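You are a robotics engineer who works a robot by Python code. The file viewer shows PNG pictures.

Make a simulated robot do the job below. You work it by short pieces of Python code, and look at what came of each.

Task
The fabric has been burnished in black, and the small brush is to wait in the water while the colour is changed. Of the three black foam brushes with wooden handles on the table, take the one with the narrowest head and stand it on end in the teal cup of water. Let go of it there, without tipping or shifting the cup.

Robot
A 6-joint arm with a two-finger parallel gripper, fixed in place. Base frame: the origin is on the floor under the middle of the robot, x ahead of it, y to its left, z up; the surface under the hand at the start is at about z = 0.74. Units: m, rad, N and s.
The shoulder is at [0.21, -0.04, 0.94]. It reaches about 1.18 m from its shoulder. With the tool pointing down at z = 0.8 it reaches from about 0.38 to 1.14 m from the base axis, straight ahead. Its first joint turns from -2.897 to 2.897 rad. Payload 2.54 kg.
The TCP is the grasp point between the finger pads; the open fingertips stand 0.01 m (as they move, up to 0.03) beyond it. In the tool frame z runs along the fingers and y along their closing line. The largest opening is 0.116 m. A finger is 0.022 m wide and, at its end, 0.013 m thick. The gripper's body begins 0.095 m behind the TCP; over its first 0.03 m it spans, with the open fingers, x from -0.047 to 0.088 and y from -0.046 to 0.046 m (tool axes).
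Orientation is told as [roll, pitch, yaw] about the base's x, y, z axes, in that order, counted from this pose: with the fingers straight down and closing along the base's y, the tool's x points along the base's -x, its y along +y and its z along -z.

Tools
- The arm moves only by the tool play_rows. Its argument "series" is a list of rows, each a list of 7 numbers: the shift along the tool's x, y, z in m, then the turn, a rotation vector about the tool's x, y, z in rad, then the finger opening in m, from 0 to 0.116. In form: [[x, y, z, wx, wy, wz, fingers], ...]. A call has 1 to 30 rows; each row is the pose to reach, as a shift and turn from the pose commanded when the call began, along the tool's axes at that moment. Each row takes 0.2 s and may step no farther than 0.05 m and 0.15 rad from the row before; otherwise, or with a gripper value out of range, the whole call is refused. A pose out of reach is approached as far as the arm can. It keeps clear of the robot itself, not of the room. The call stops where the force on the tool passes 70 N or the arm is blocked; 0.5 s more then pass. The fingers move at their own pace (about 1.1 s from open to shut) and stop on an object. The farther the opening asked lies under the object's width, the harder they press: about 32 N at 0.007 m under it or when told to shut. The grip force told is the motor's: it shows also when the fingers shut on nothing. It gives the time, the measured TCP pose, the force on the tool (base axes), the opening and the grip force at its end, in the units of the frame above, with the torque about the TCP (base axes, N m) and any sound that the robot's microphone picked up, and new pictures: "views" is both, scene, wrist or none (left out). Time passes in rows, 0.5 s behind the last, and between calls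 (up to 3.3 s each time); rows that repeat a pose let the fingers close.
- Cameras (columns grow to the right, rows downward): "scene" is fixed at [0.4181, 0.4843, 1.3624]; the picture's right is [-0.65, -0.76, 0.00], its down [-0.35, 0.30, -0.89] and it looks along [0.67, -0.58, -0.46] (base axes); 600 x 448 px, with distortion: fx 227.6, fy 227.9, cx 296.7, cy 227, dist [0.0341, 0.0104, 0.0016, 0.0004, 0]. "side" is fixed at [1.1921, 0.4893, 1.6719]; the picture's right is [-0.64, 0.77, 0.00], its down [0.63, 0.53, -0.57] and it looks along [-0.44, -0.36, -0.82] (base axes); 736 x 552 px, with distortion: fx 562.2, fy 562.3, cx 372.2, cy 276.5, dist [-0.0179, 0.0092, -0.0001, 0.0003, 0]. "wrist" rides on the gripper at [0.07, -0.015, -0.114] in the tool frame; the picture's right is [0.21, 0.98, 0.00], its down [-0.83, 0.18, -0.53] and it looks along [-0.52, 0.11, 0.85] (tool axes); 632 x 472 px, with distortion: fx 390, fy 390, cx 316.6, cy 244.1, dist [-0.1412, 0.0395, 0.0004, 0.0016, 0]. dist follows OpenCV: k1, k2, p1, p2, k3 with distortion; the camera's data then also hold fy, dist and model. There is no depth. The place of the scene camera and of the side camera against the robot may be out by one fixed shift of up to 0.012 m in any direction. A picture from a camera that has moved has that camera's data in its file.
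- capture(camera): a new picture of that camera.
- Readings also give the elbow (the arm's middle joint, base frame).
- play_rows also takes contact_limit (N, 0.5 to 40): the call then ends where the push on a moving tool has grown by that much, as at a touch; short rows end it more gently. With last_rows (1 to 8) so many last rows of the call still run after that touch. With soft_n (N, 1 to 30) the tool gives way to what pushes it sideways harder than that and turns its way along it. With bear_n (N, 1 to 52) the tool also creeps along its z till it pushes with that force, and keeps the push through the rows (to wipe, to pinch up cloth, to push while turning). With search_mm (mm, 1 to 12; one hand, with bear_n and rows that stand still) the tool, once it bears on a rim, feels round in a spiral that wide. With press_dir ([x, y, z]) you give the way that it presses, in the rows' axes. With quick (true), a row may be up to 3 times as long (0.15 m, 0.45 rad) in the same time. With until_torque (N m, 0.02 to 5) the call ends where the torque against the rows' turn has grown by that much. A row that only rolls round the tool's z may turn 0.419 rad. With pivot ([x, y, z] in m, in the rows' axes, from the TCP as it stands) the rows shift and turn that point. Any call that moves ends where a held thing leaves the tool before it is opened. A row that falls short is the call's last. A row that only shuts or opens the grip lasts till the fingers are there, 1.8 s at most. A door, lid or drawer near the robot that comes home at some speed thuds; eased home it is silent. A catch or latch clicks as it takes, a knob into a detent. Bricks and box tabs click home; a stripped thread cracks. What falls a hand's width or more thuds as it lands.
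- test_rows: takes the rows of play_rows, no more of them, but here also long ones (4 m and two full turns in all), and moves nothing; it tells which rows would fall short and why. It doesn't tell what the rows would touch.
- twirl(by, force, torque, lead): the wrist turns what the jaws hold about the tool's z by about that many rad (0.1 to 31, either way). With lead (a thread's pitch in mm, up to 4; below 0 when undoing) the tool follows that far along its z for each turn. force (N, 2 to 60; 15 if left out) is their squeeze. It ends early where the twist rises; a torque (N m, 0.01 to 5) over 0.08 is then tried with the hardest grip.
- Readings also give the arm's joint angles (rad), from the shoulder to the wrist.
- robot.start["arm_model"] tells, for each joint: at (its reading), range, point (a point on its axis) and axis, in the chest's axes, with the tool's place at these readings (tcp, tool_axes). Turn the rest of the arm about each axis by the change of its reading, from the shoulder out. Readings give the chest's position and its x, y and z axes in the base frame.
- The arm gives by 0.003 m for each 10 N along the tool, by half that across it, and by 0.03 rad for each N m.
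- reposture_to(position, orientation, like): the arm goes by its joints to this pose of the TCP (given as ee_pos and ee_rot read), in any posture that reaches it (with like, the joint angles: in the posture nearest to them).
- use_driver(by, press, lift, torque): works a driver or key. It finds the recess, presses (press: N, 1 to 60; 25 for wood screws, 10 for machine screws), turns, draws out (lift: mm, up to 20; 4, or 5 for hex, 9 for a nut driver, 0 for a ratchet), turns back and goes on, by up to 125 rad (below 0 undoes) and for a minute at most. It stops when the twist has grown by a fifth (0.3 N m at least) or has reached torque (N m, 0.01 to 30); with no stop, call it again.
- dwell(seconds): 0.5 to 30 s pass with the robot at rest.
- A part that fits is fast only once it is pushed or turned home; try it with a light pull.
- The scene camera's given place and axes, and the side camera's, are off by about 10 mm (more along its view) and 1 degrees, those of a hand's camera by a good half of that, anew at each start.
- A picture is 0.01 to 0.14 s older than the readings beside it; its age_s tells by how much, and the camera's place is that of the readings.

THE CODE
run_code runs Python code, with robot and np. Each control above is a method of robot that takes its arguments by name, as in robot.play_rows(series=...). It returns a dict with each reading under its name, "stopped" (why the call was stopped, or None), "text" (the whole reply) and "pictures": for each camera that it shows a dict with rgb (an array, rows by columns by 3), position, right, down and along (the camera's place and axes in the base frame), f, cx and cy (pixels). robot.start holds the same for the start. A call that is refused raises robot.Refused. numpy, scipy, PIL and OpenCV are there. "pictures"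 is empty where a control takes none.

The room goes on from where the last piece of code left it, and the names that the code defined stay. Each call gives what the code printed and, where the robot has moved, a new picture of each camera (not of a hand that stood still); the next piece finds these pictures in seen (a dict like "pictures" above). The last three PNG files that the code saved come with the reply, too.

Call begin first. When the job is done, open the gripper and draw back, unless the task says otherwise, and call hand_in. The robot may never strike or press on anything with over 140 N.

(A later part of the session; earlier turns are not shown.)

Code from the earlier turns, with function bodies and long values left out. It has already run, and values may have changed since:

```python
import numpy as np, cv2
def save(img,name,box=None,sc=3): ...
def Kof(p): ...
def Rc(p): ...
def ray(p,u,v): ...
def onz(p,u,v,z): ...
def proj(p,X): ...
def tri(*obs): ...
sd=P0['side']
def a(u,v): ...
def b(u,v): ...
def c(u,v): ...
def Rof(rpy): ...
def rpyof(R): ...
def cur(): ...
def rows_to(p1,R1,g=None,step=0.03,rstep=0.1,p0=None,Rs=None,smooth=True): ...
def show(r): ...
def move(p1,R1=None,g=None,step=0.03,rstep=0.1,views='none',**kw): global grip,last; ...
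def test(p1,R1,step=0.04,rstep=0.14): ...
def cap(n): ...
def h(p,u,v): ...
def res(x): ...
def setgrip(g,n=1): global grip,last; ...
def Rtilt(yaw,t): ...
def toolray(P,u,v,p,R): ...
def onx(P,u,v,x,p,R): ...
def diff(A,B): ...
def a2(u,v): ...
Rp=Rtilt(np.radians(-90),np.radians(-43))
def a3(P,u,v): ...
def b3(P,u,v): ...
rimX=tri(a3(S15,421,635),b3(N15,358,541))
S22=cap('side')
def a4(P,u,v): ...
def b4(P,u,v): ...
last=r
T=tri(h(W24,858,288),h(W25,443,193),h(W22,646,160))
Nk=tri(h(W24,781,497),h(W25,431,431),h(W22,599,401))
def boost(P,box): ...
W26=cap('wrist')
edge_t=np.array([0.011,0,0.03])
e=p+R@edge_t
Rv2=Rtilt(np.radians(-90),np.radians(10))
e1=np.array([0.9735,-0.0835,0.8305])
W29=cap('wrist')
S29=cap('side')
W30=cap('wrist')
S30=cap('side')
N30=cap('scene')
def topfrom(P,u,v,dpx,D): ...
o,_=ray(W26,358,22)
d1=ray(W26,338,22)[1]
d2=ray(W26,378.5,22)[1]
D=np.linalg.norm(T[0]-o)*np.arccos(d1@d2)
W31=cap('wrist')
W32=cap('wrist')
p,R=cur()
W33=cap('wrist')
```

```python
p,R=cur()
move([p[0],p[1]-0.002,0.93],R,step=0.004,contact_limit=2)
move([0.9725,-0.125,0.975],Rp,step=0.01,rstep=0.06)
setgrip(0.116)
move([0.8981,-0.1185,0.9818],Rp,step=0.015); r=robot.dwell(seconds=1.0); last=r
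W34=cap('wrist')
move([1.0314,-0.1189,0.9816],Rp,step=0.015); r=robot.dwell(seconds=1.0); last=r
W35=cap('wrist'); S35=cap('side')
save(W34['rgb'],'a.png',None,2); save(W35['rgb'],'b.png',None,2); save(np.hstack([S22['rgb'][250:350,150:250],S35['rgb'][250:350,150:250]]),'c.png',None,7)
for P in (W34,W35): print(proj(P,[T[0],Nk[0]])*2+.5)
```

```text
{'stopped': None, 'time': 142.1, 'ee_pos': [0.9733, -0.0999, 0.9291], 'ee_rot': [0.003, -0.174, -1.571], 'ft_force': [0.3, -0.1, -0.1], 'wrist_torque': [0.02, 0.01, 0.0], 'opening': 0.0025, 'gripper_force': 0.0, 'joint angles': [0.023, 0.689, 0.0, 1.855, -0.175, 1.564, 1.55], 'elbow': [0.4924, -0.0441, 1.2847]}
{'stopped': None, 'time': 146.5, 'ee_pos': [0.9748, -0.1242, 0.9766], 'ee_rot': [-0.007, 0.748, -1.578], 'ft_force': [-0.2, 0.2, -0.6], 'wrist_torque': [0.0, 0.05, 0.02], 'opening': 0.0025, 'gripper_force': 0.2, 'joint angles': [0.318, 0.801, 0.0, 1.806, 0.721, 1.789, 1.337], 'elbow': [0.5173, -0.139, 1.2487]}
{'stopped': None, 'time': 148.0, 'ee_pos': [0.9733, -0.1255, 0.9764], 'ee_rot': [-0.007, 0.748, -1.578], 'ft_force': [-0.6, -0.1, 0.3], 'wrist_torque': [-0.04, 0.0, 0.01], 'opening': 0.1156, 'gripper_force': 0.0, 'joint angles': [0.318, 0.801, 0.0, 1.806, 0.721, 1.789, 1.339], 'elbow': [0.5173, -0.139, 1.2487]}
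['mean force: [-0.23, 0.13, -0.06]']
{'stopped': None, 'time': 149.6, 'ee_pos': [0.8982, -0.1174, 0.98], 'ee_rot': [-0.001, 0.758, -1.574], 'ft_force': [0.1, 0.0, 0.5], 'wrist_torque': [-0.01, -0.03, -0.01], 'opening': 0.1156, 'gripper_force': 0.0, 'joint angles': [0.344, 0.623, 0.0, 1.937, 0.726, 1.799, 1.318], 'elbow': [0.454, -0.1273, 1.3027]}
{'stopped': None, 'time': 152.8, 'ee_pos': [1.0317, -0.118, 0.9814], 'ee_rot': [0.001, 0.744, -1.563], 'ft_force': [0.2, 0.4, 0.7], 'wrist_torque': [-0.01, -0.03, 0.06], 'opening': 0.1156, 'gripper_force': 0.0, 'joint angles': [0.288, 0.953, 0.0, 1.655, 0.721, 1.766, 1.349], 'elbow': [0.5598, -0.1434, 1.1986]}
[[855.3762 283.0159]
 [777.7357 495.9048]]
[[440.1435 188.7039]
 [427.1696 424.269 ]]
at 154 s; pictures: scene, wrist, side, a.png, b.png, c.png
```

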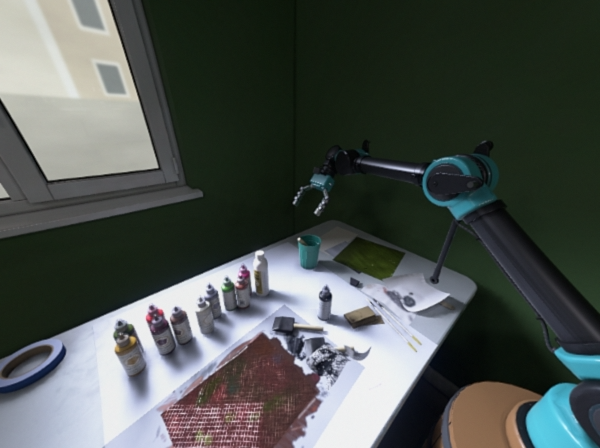

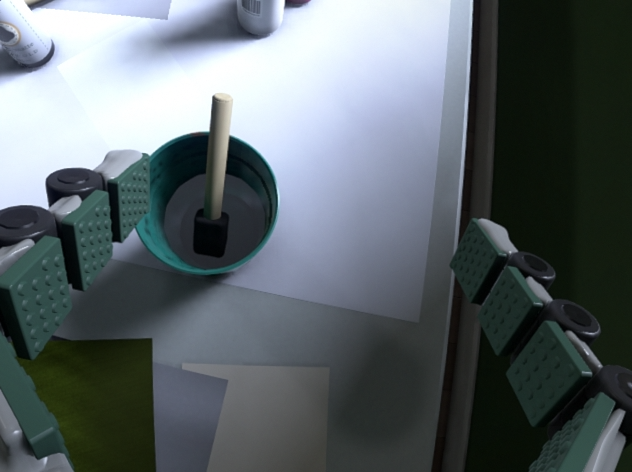

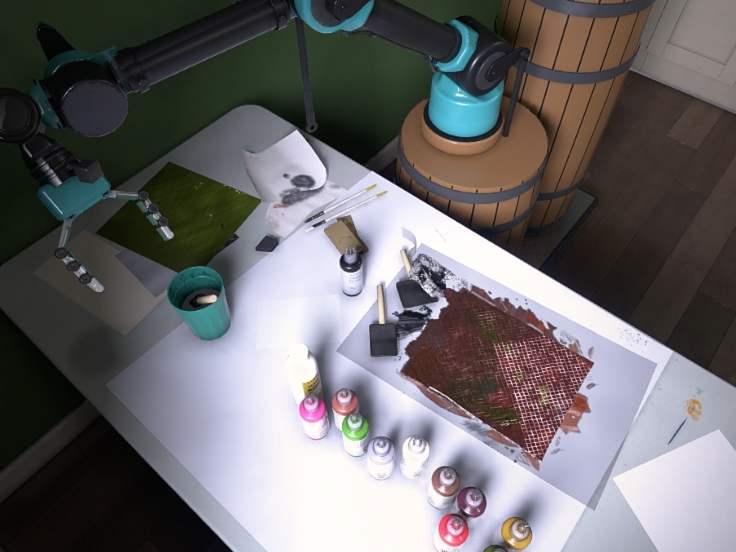

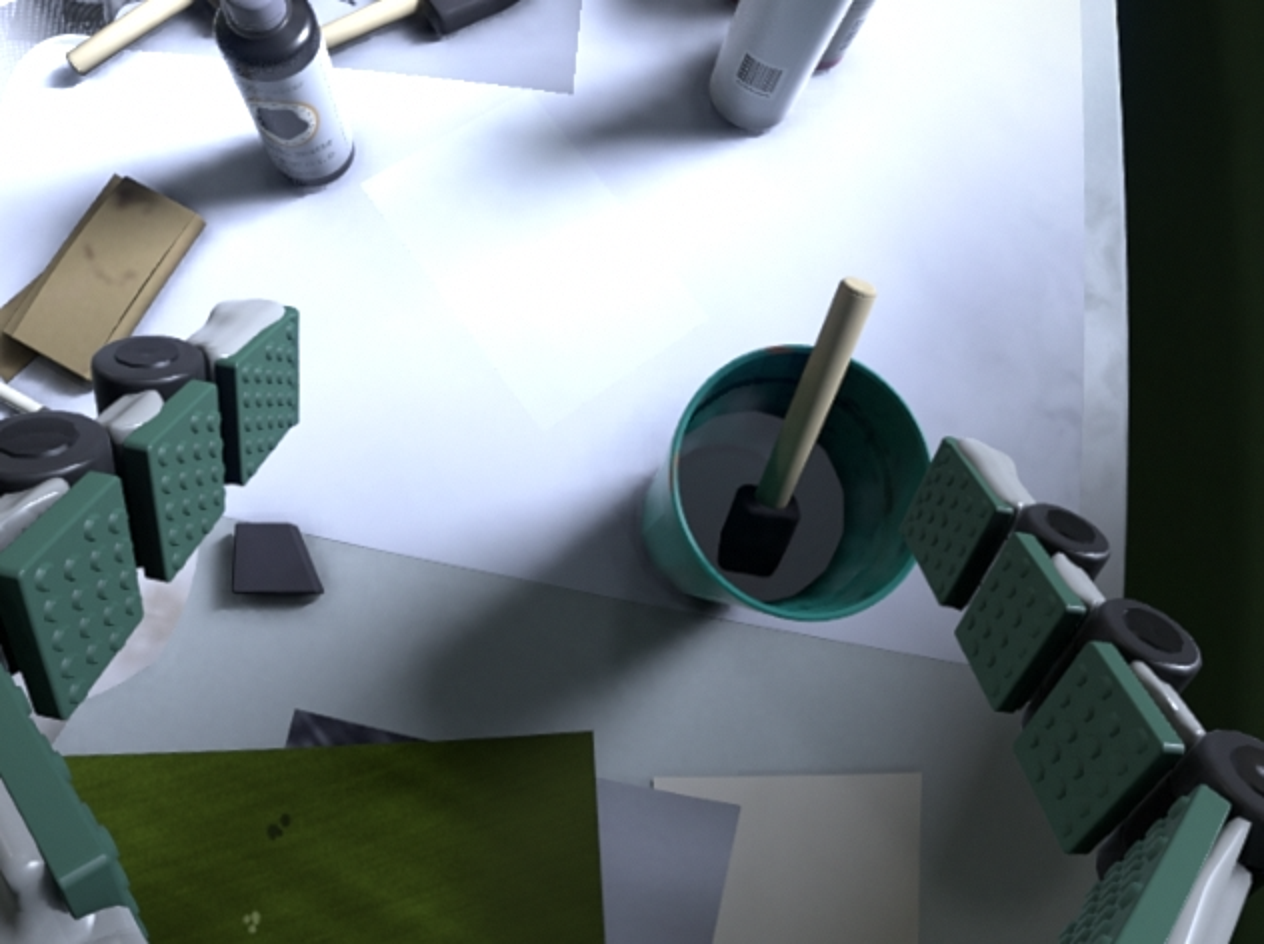

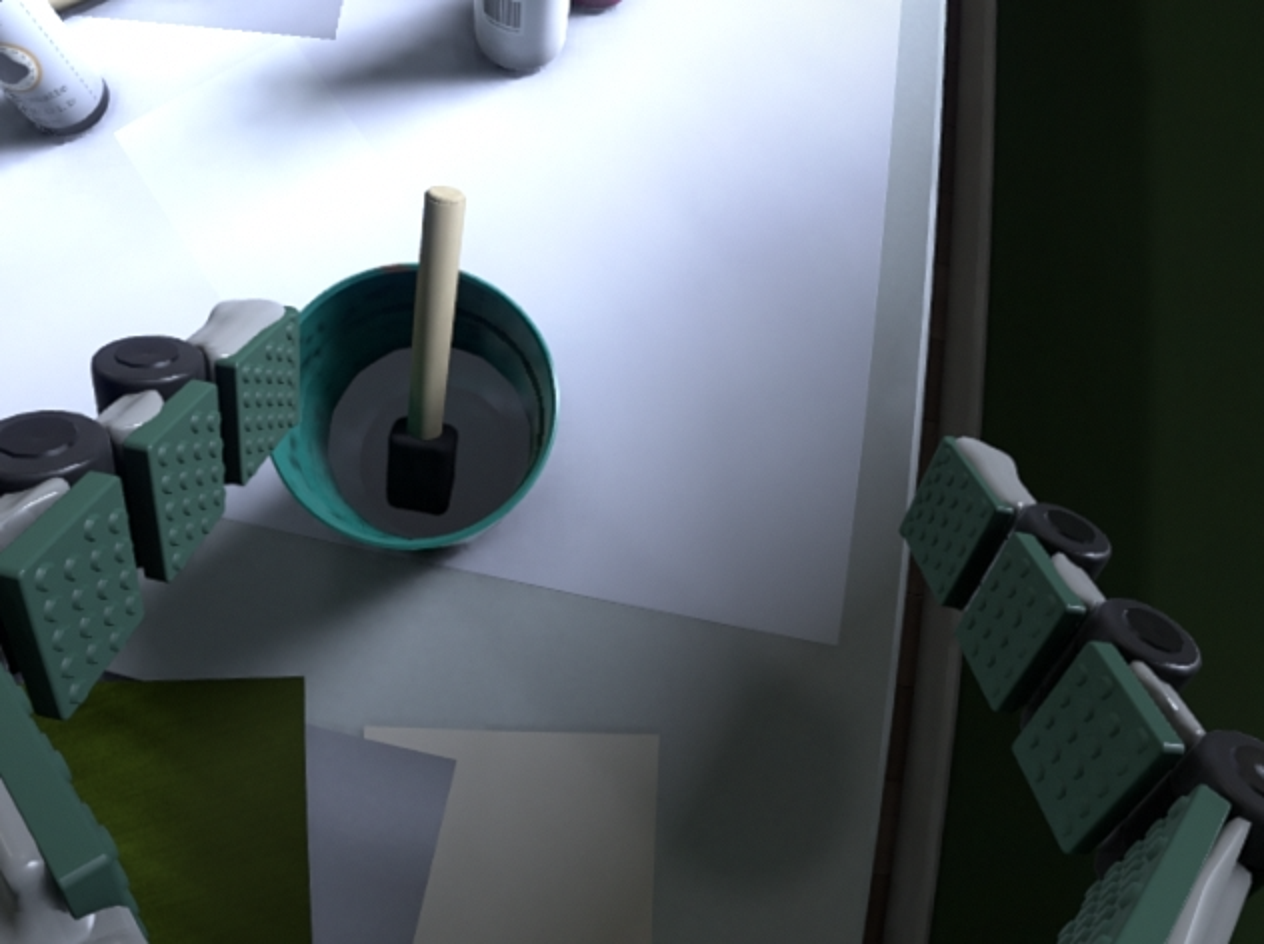

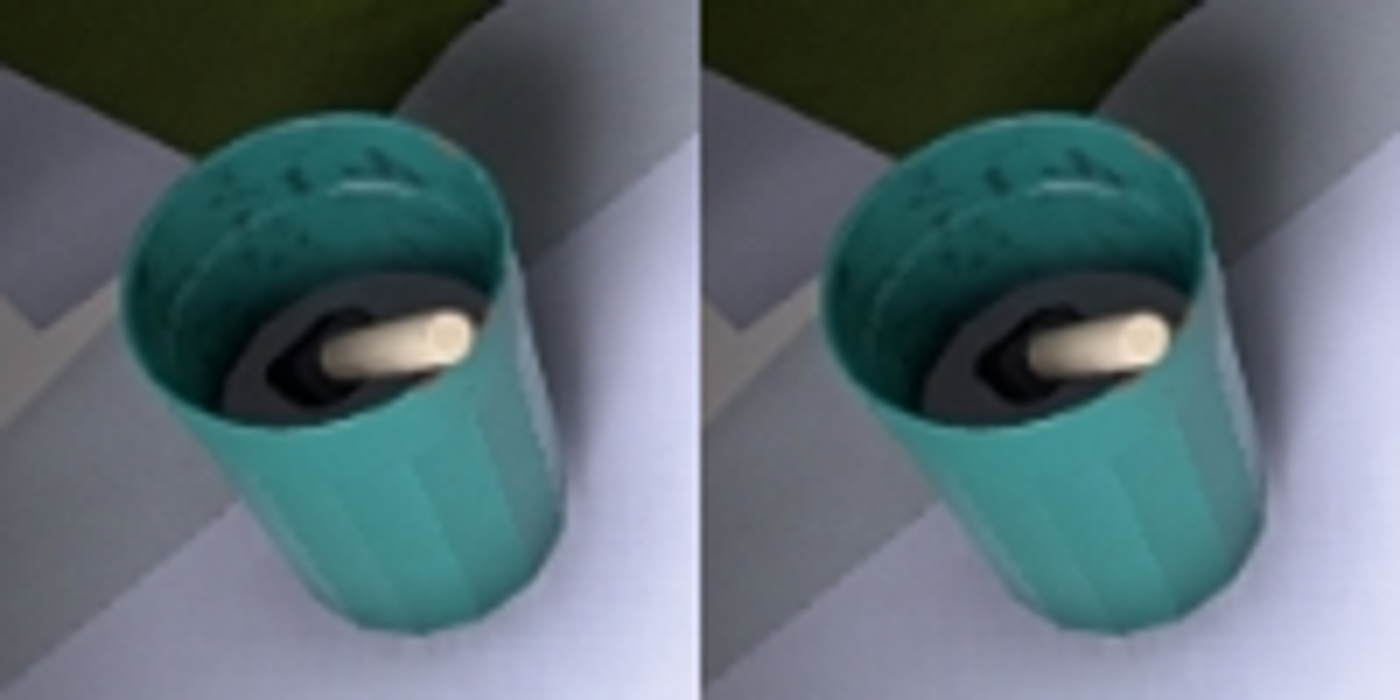

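```python
T2=tri(h(W34,857,287),h(W35,445,194)); N2=tri(h(W34,773,495),h(W35,425,428))
d=T2[0]-N2[0]; L=np.linalg.norm(d); print(T2,N2,L,'lean',np.degrees(np.arccos(d[2]/L)),'tip',T2[0]-d/L*.138)
move([0.90,-0.16,1.10],Rp,step=0.02)
move([0.72,-0.10,1.15],Rtilt(np.radians(-20),0),step=0.02,rstep=0.08)
r=robot.dwell(seconds=5); last=r; show(r)
S36=cap('side'); N36=cap('scene')
save(np.hstack([sd['rgb'][200:552,140:560],S36['rgb'][200:552,140:560]]),'a.png',None,2)
save(diff(S36,sd),'b.png',None,1.5); save(N36['rgb'],'c.png',(200,190,400,340),5)
g=lambda P:cv2.cvtColor(P['rgb'][305:345,175:240],cv2.COLOR_RGB2GRAY).astype(np.float32)
print('cup shift px',cv2.phaseCorrelate(g(sd),g(S36)))
```

```text
(array([ 0.9707, -0.0221,  0.8931]), [0.0001, 0.0001]) (array([ 0.9707, -0.0807,  0.8275]), [0.0008, 0.0008]) 0.08796453603381543 lean 41.75557866673168 tip [ 0.9708 -0.114   0.7902]
{'stopped': None, 'time': 156.3, 'ee_pos': [0.8998, -0.1615, 1.1014], 'ee_rot': [0.0, 0.748, -1.574], 'ft_force': [0.8, 0.1, 0.8], 'wrist_torque': [0.0, 0.02, -0.01], 'opening': 0.1156, 'gripper_force': 0.1, 'joint angles': [0.394, 0.599, 0.0, 1.634, 0.709, 1.831, 1.276], 'elbow': [0.442, -0.1364, 1.3085]}
{'stopped': None, 'time': 161.1, 'ee_pos': [0.7194, -0.0998, 1.1499], 'ee_rot': [0.004, 0.004, -0.35], 'ft_force': [0.5, -0.2, 0.4], 'wrist_torque': [0.0, 0.03, -0.04], 'opening': 0.1156, 'gripper_force': 0.0, 'joint angles': [0.119, 0.04, 0.0, 1.543, 0.003, 1.573, 0.23], 'elbow': [0.2298, -0.0435, 1.3835]}
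{'stopped': None, 'time': 166.1, 'ee_pos': [0.7195, -0.0996, 1.1497], 'ee_rot': [0.004, 0.004, -0.35], 'ft_force': [0.3, 0.0, 0.7], 'wrist_torque': [-0.03, -0.01, 0.01], 'opening': 0.1156, 'gripper_force': 0.0, 'joint angles': [0.119, 0.04, 0.0, 1.543, 0.003, 1.573, 0.232], 'elbow': [0.2298, -0.0435, 1.3835]}
['mean force: [0.03, 0.02, -0.08]']
cup shift px ((0.04201195368928978, 0.002753919848068165), 0.9890556347039011)
at 166 s; pictures: scene, wrist, side, a.png, b.png, c.png
```

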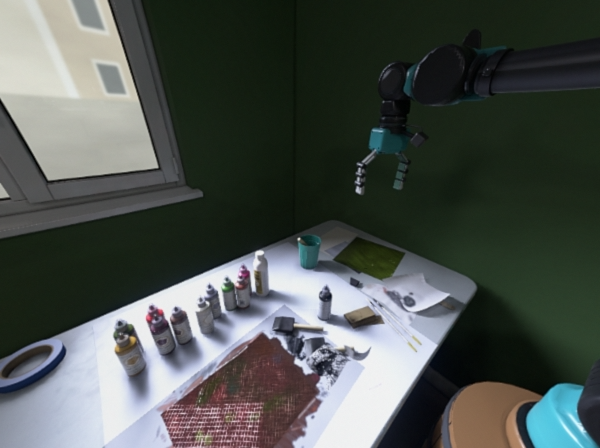

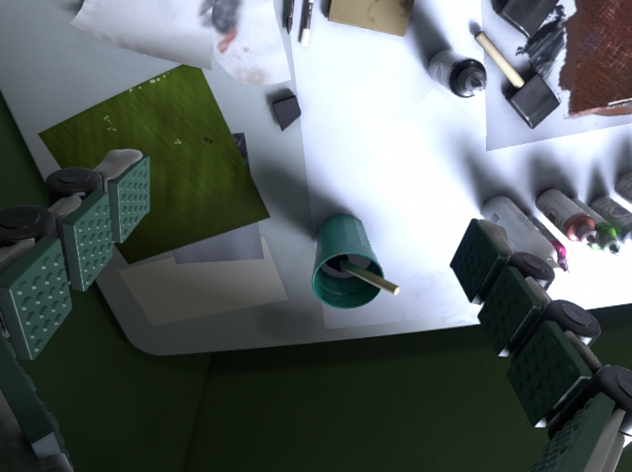

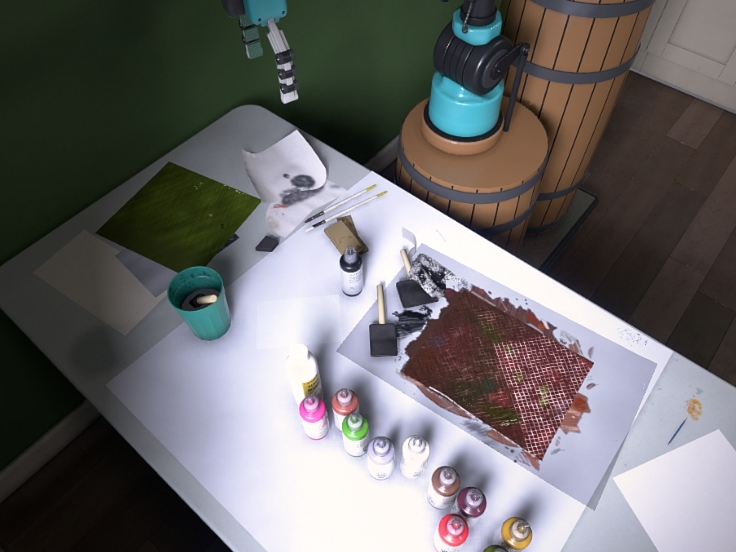

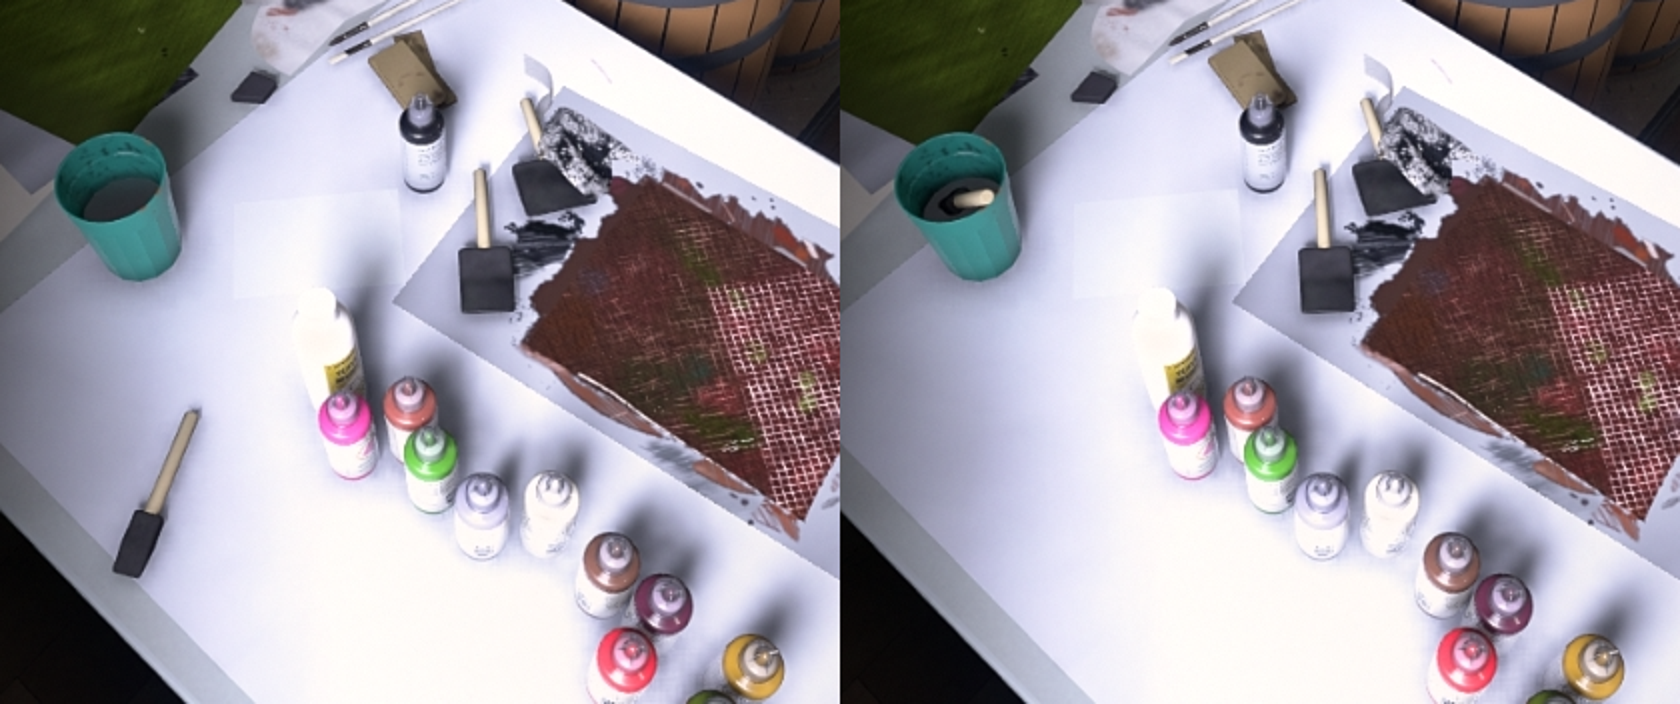

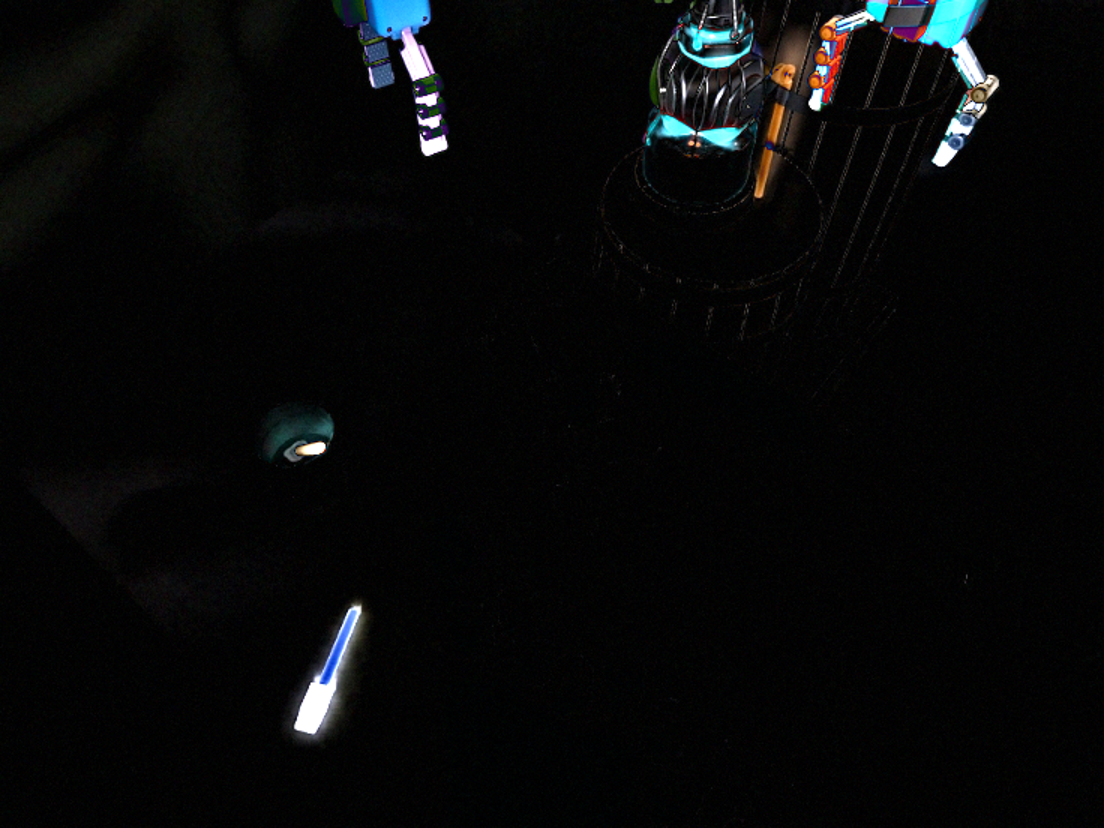

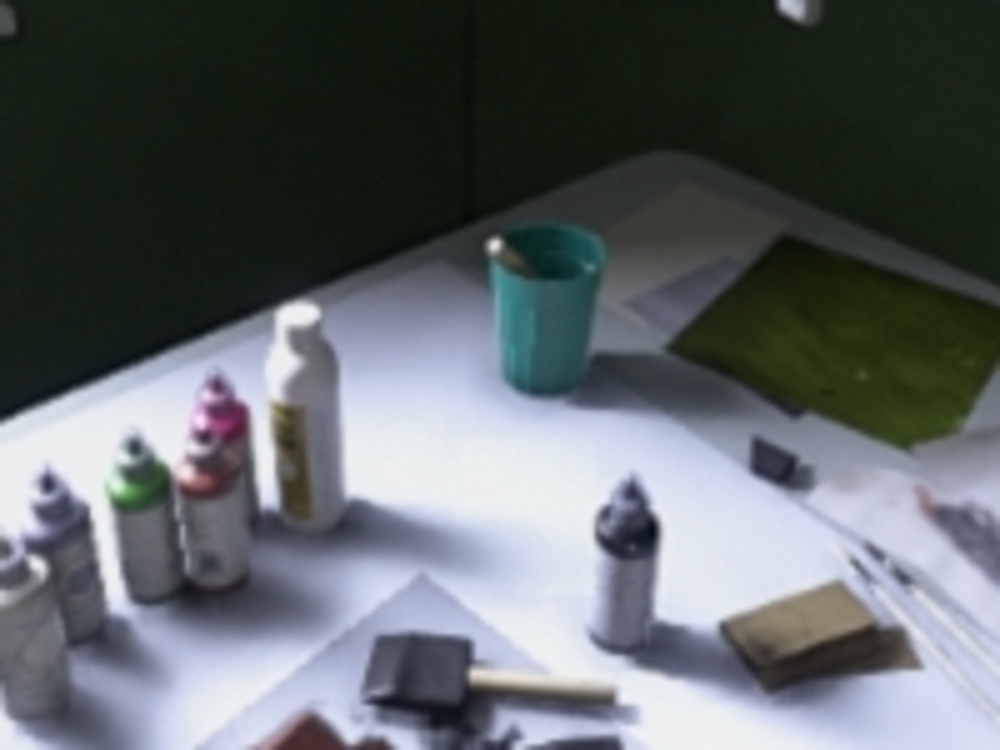

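Request:
hand_in()

```text
Handed in.
```

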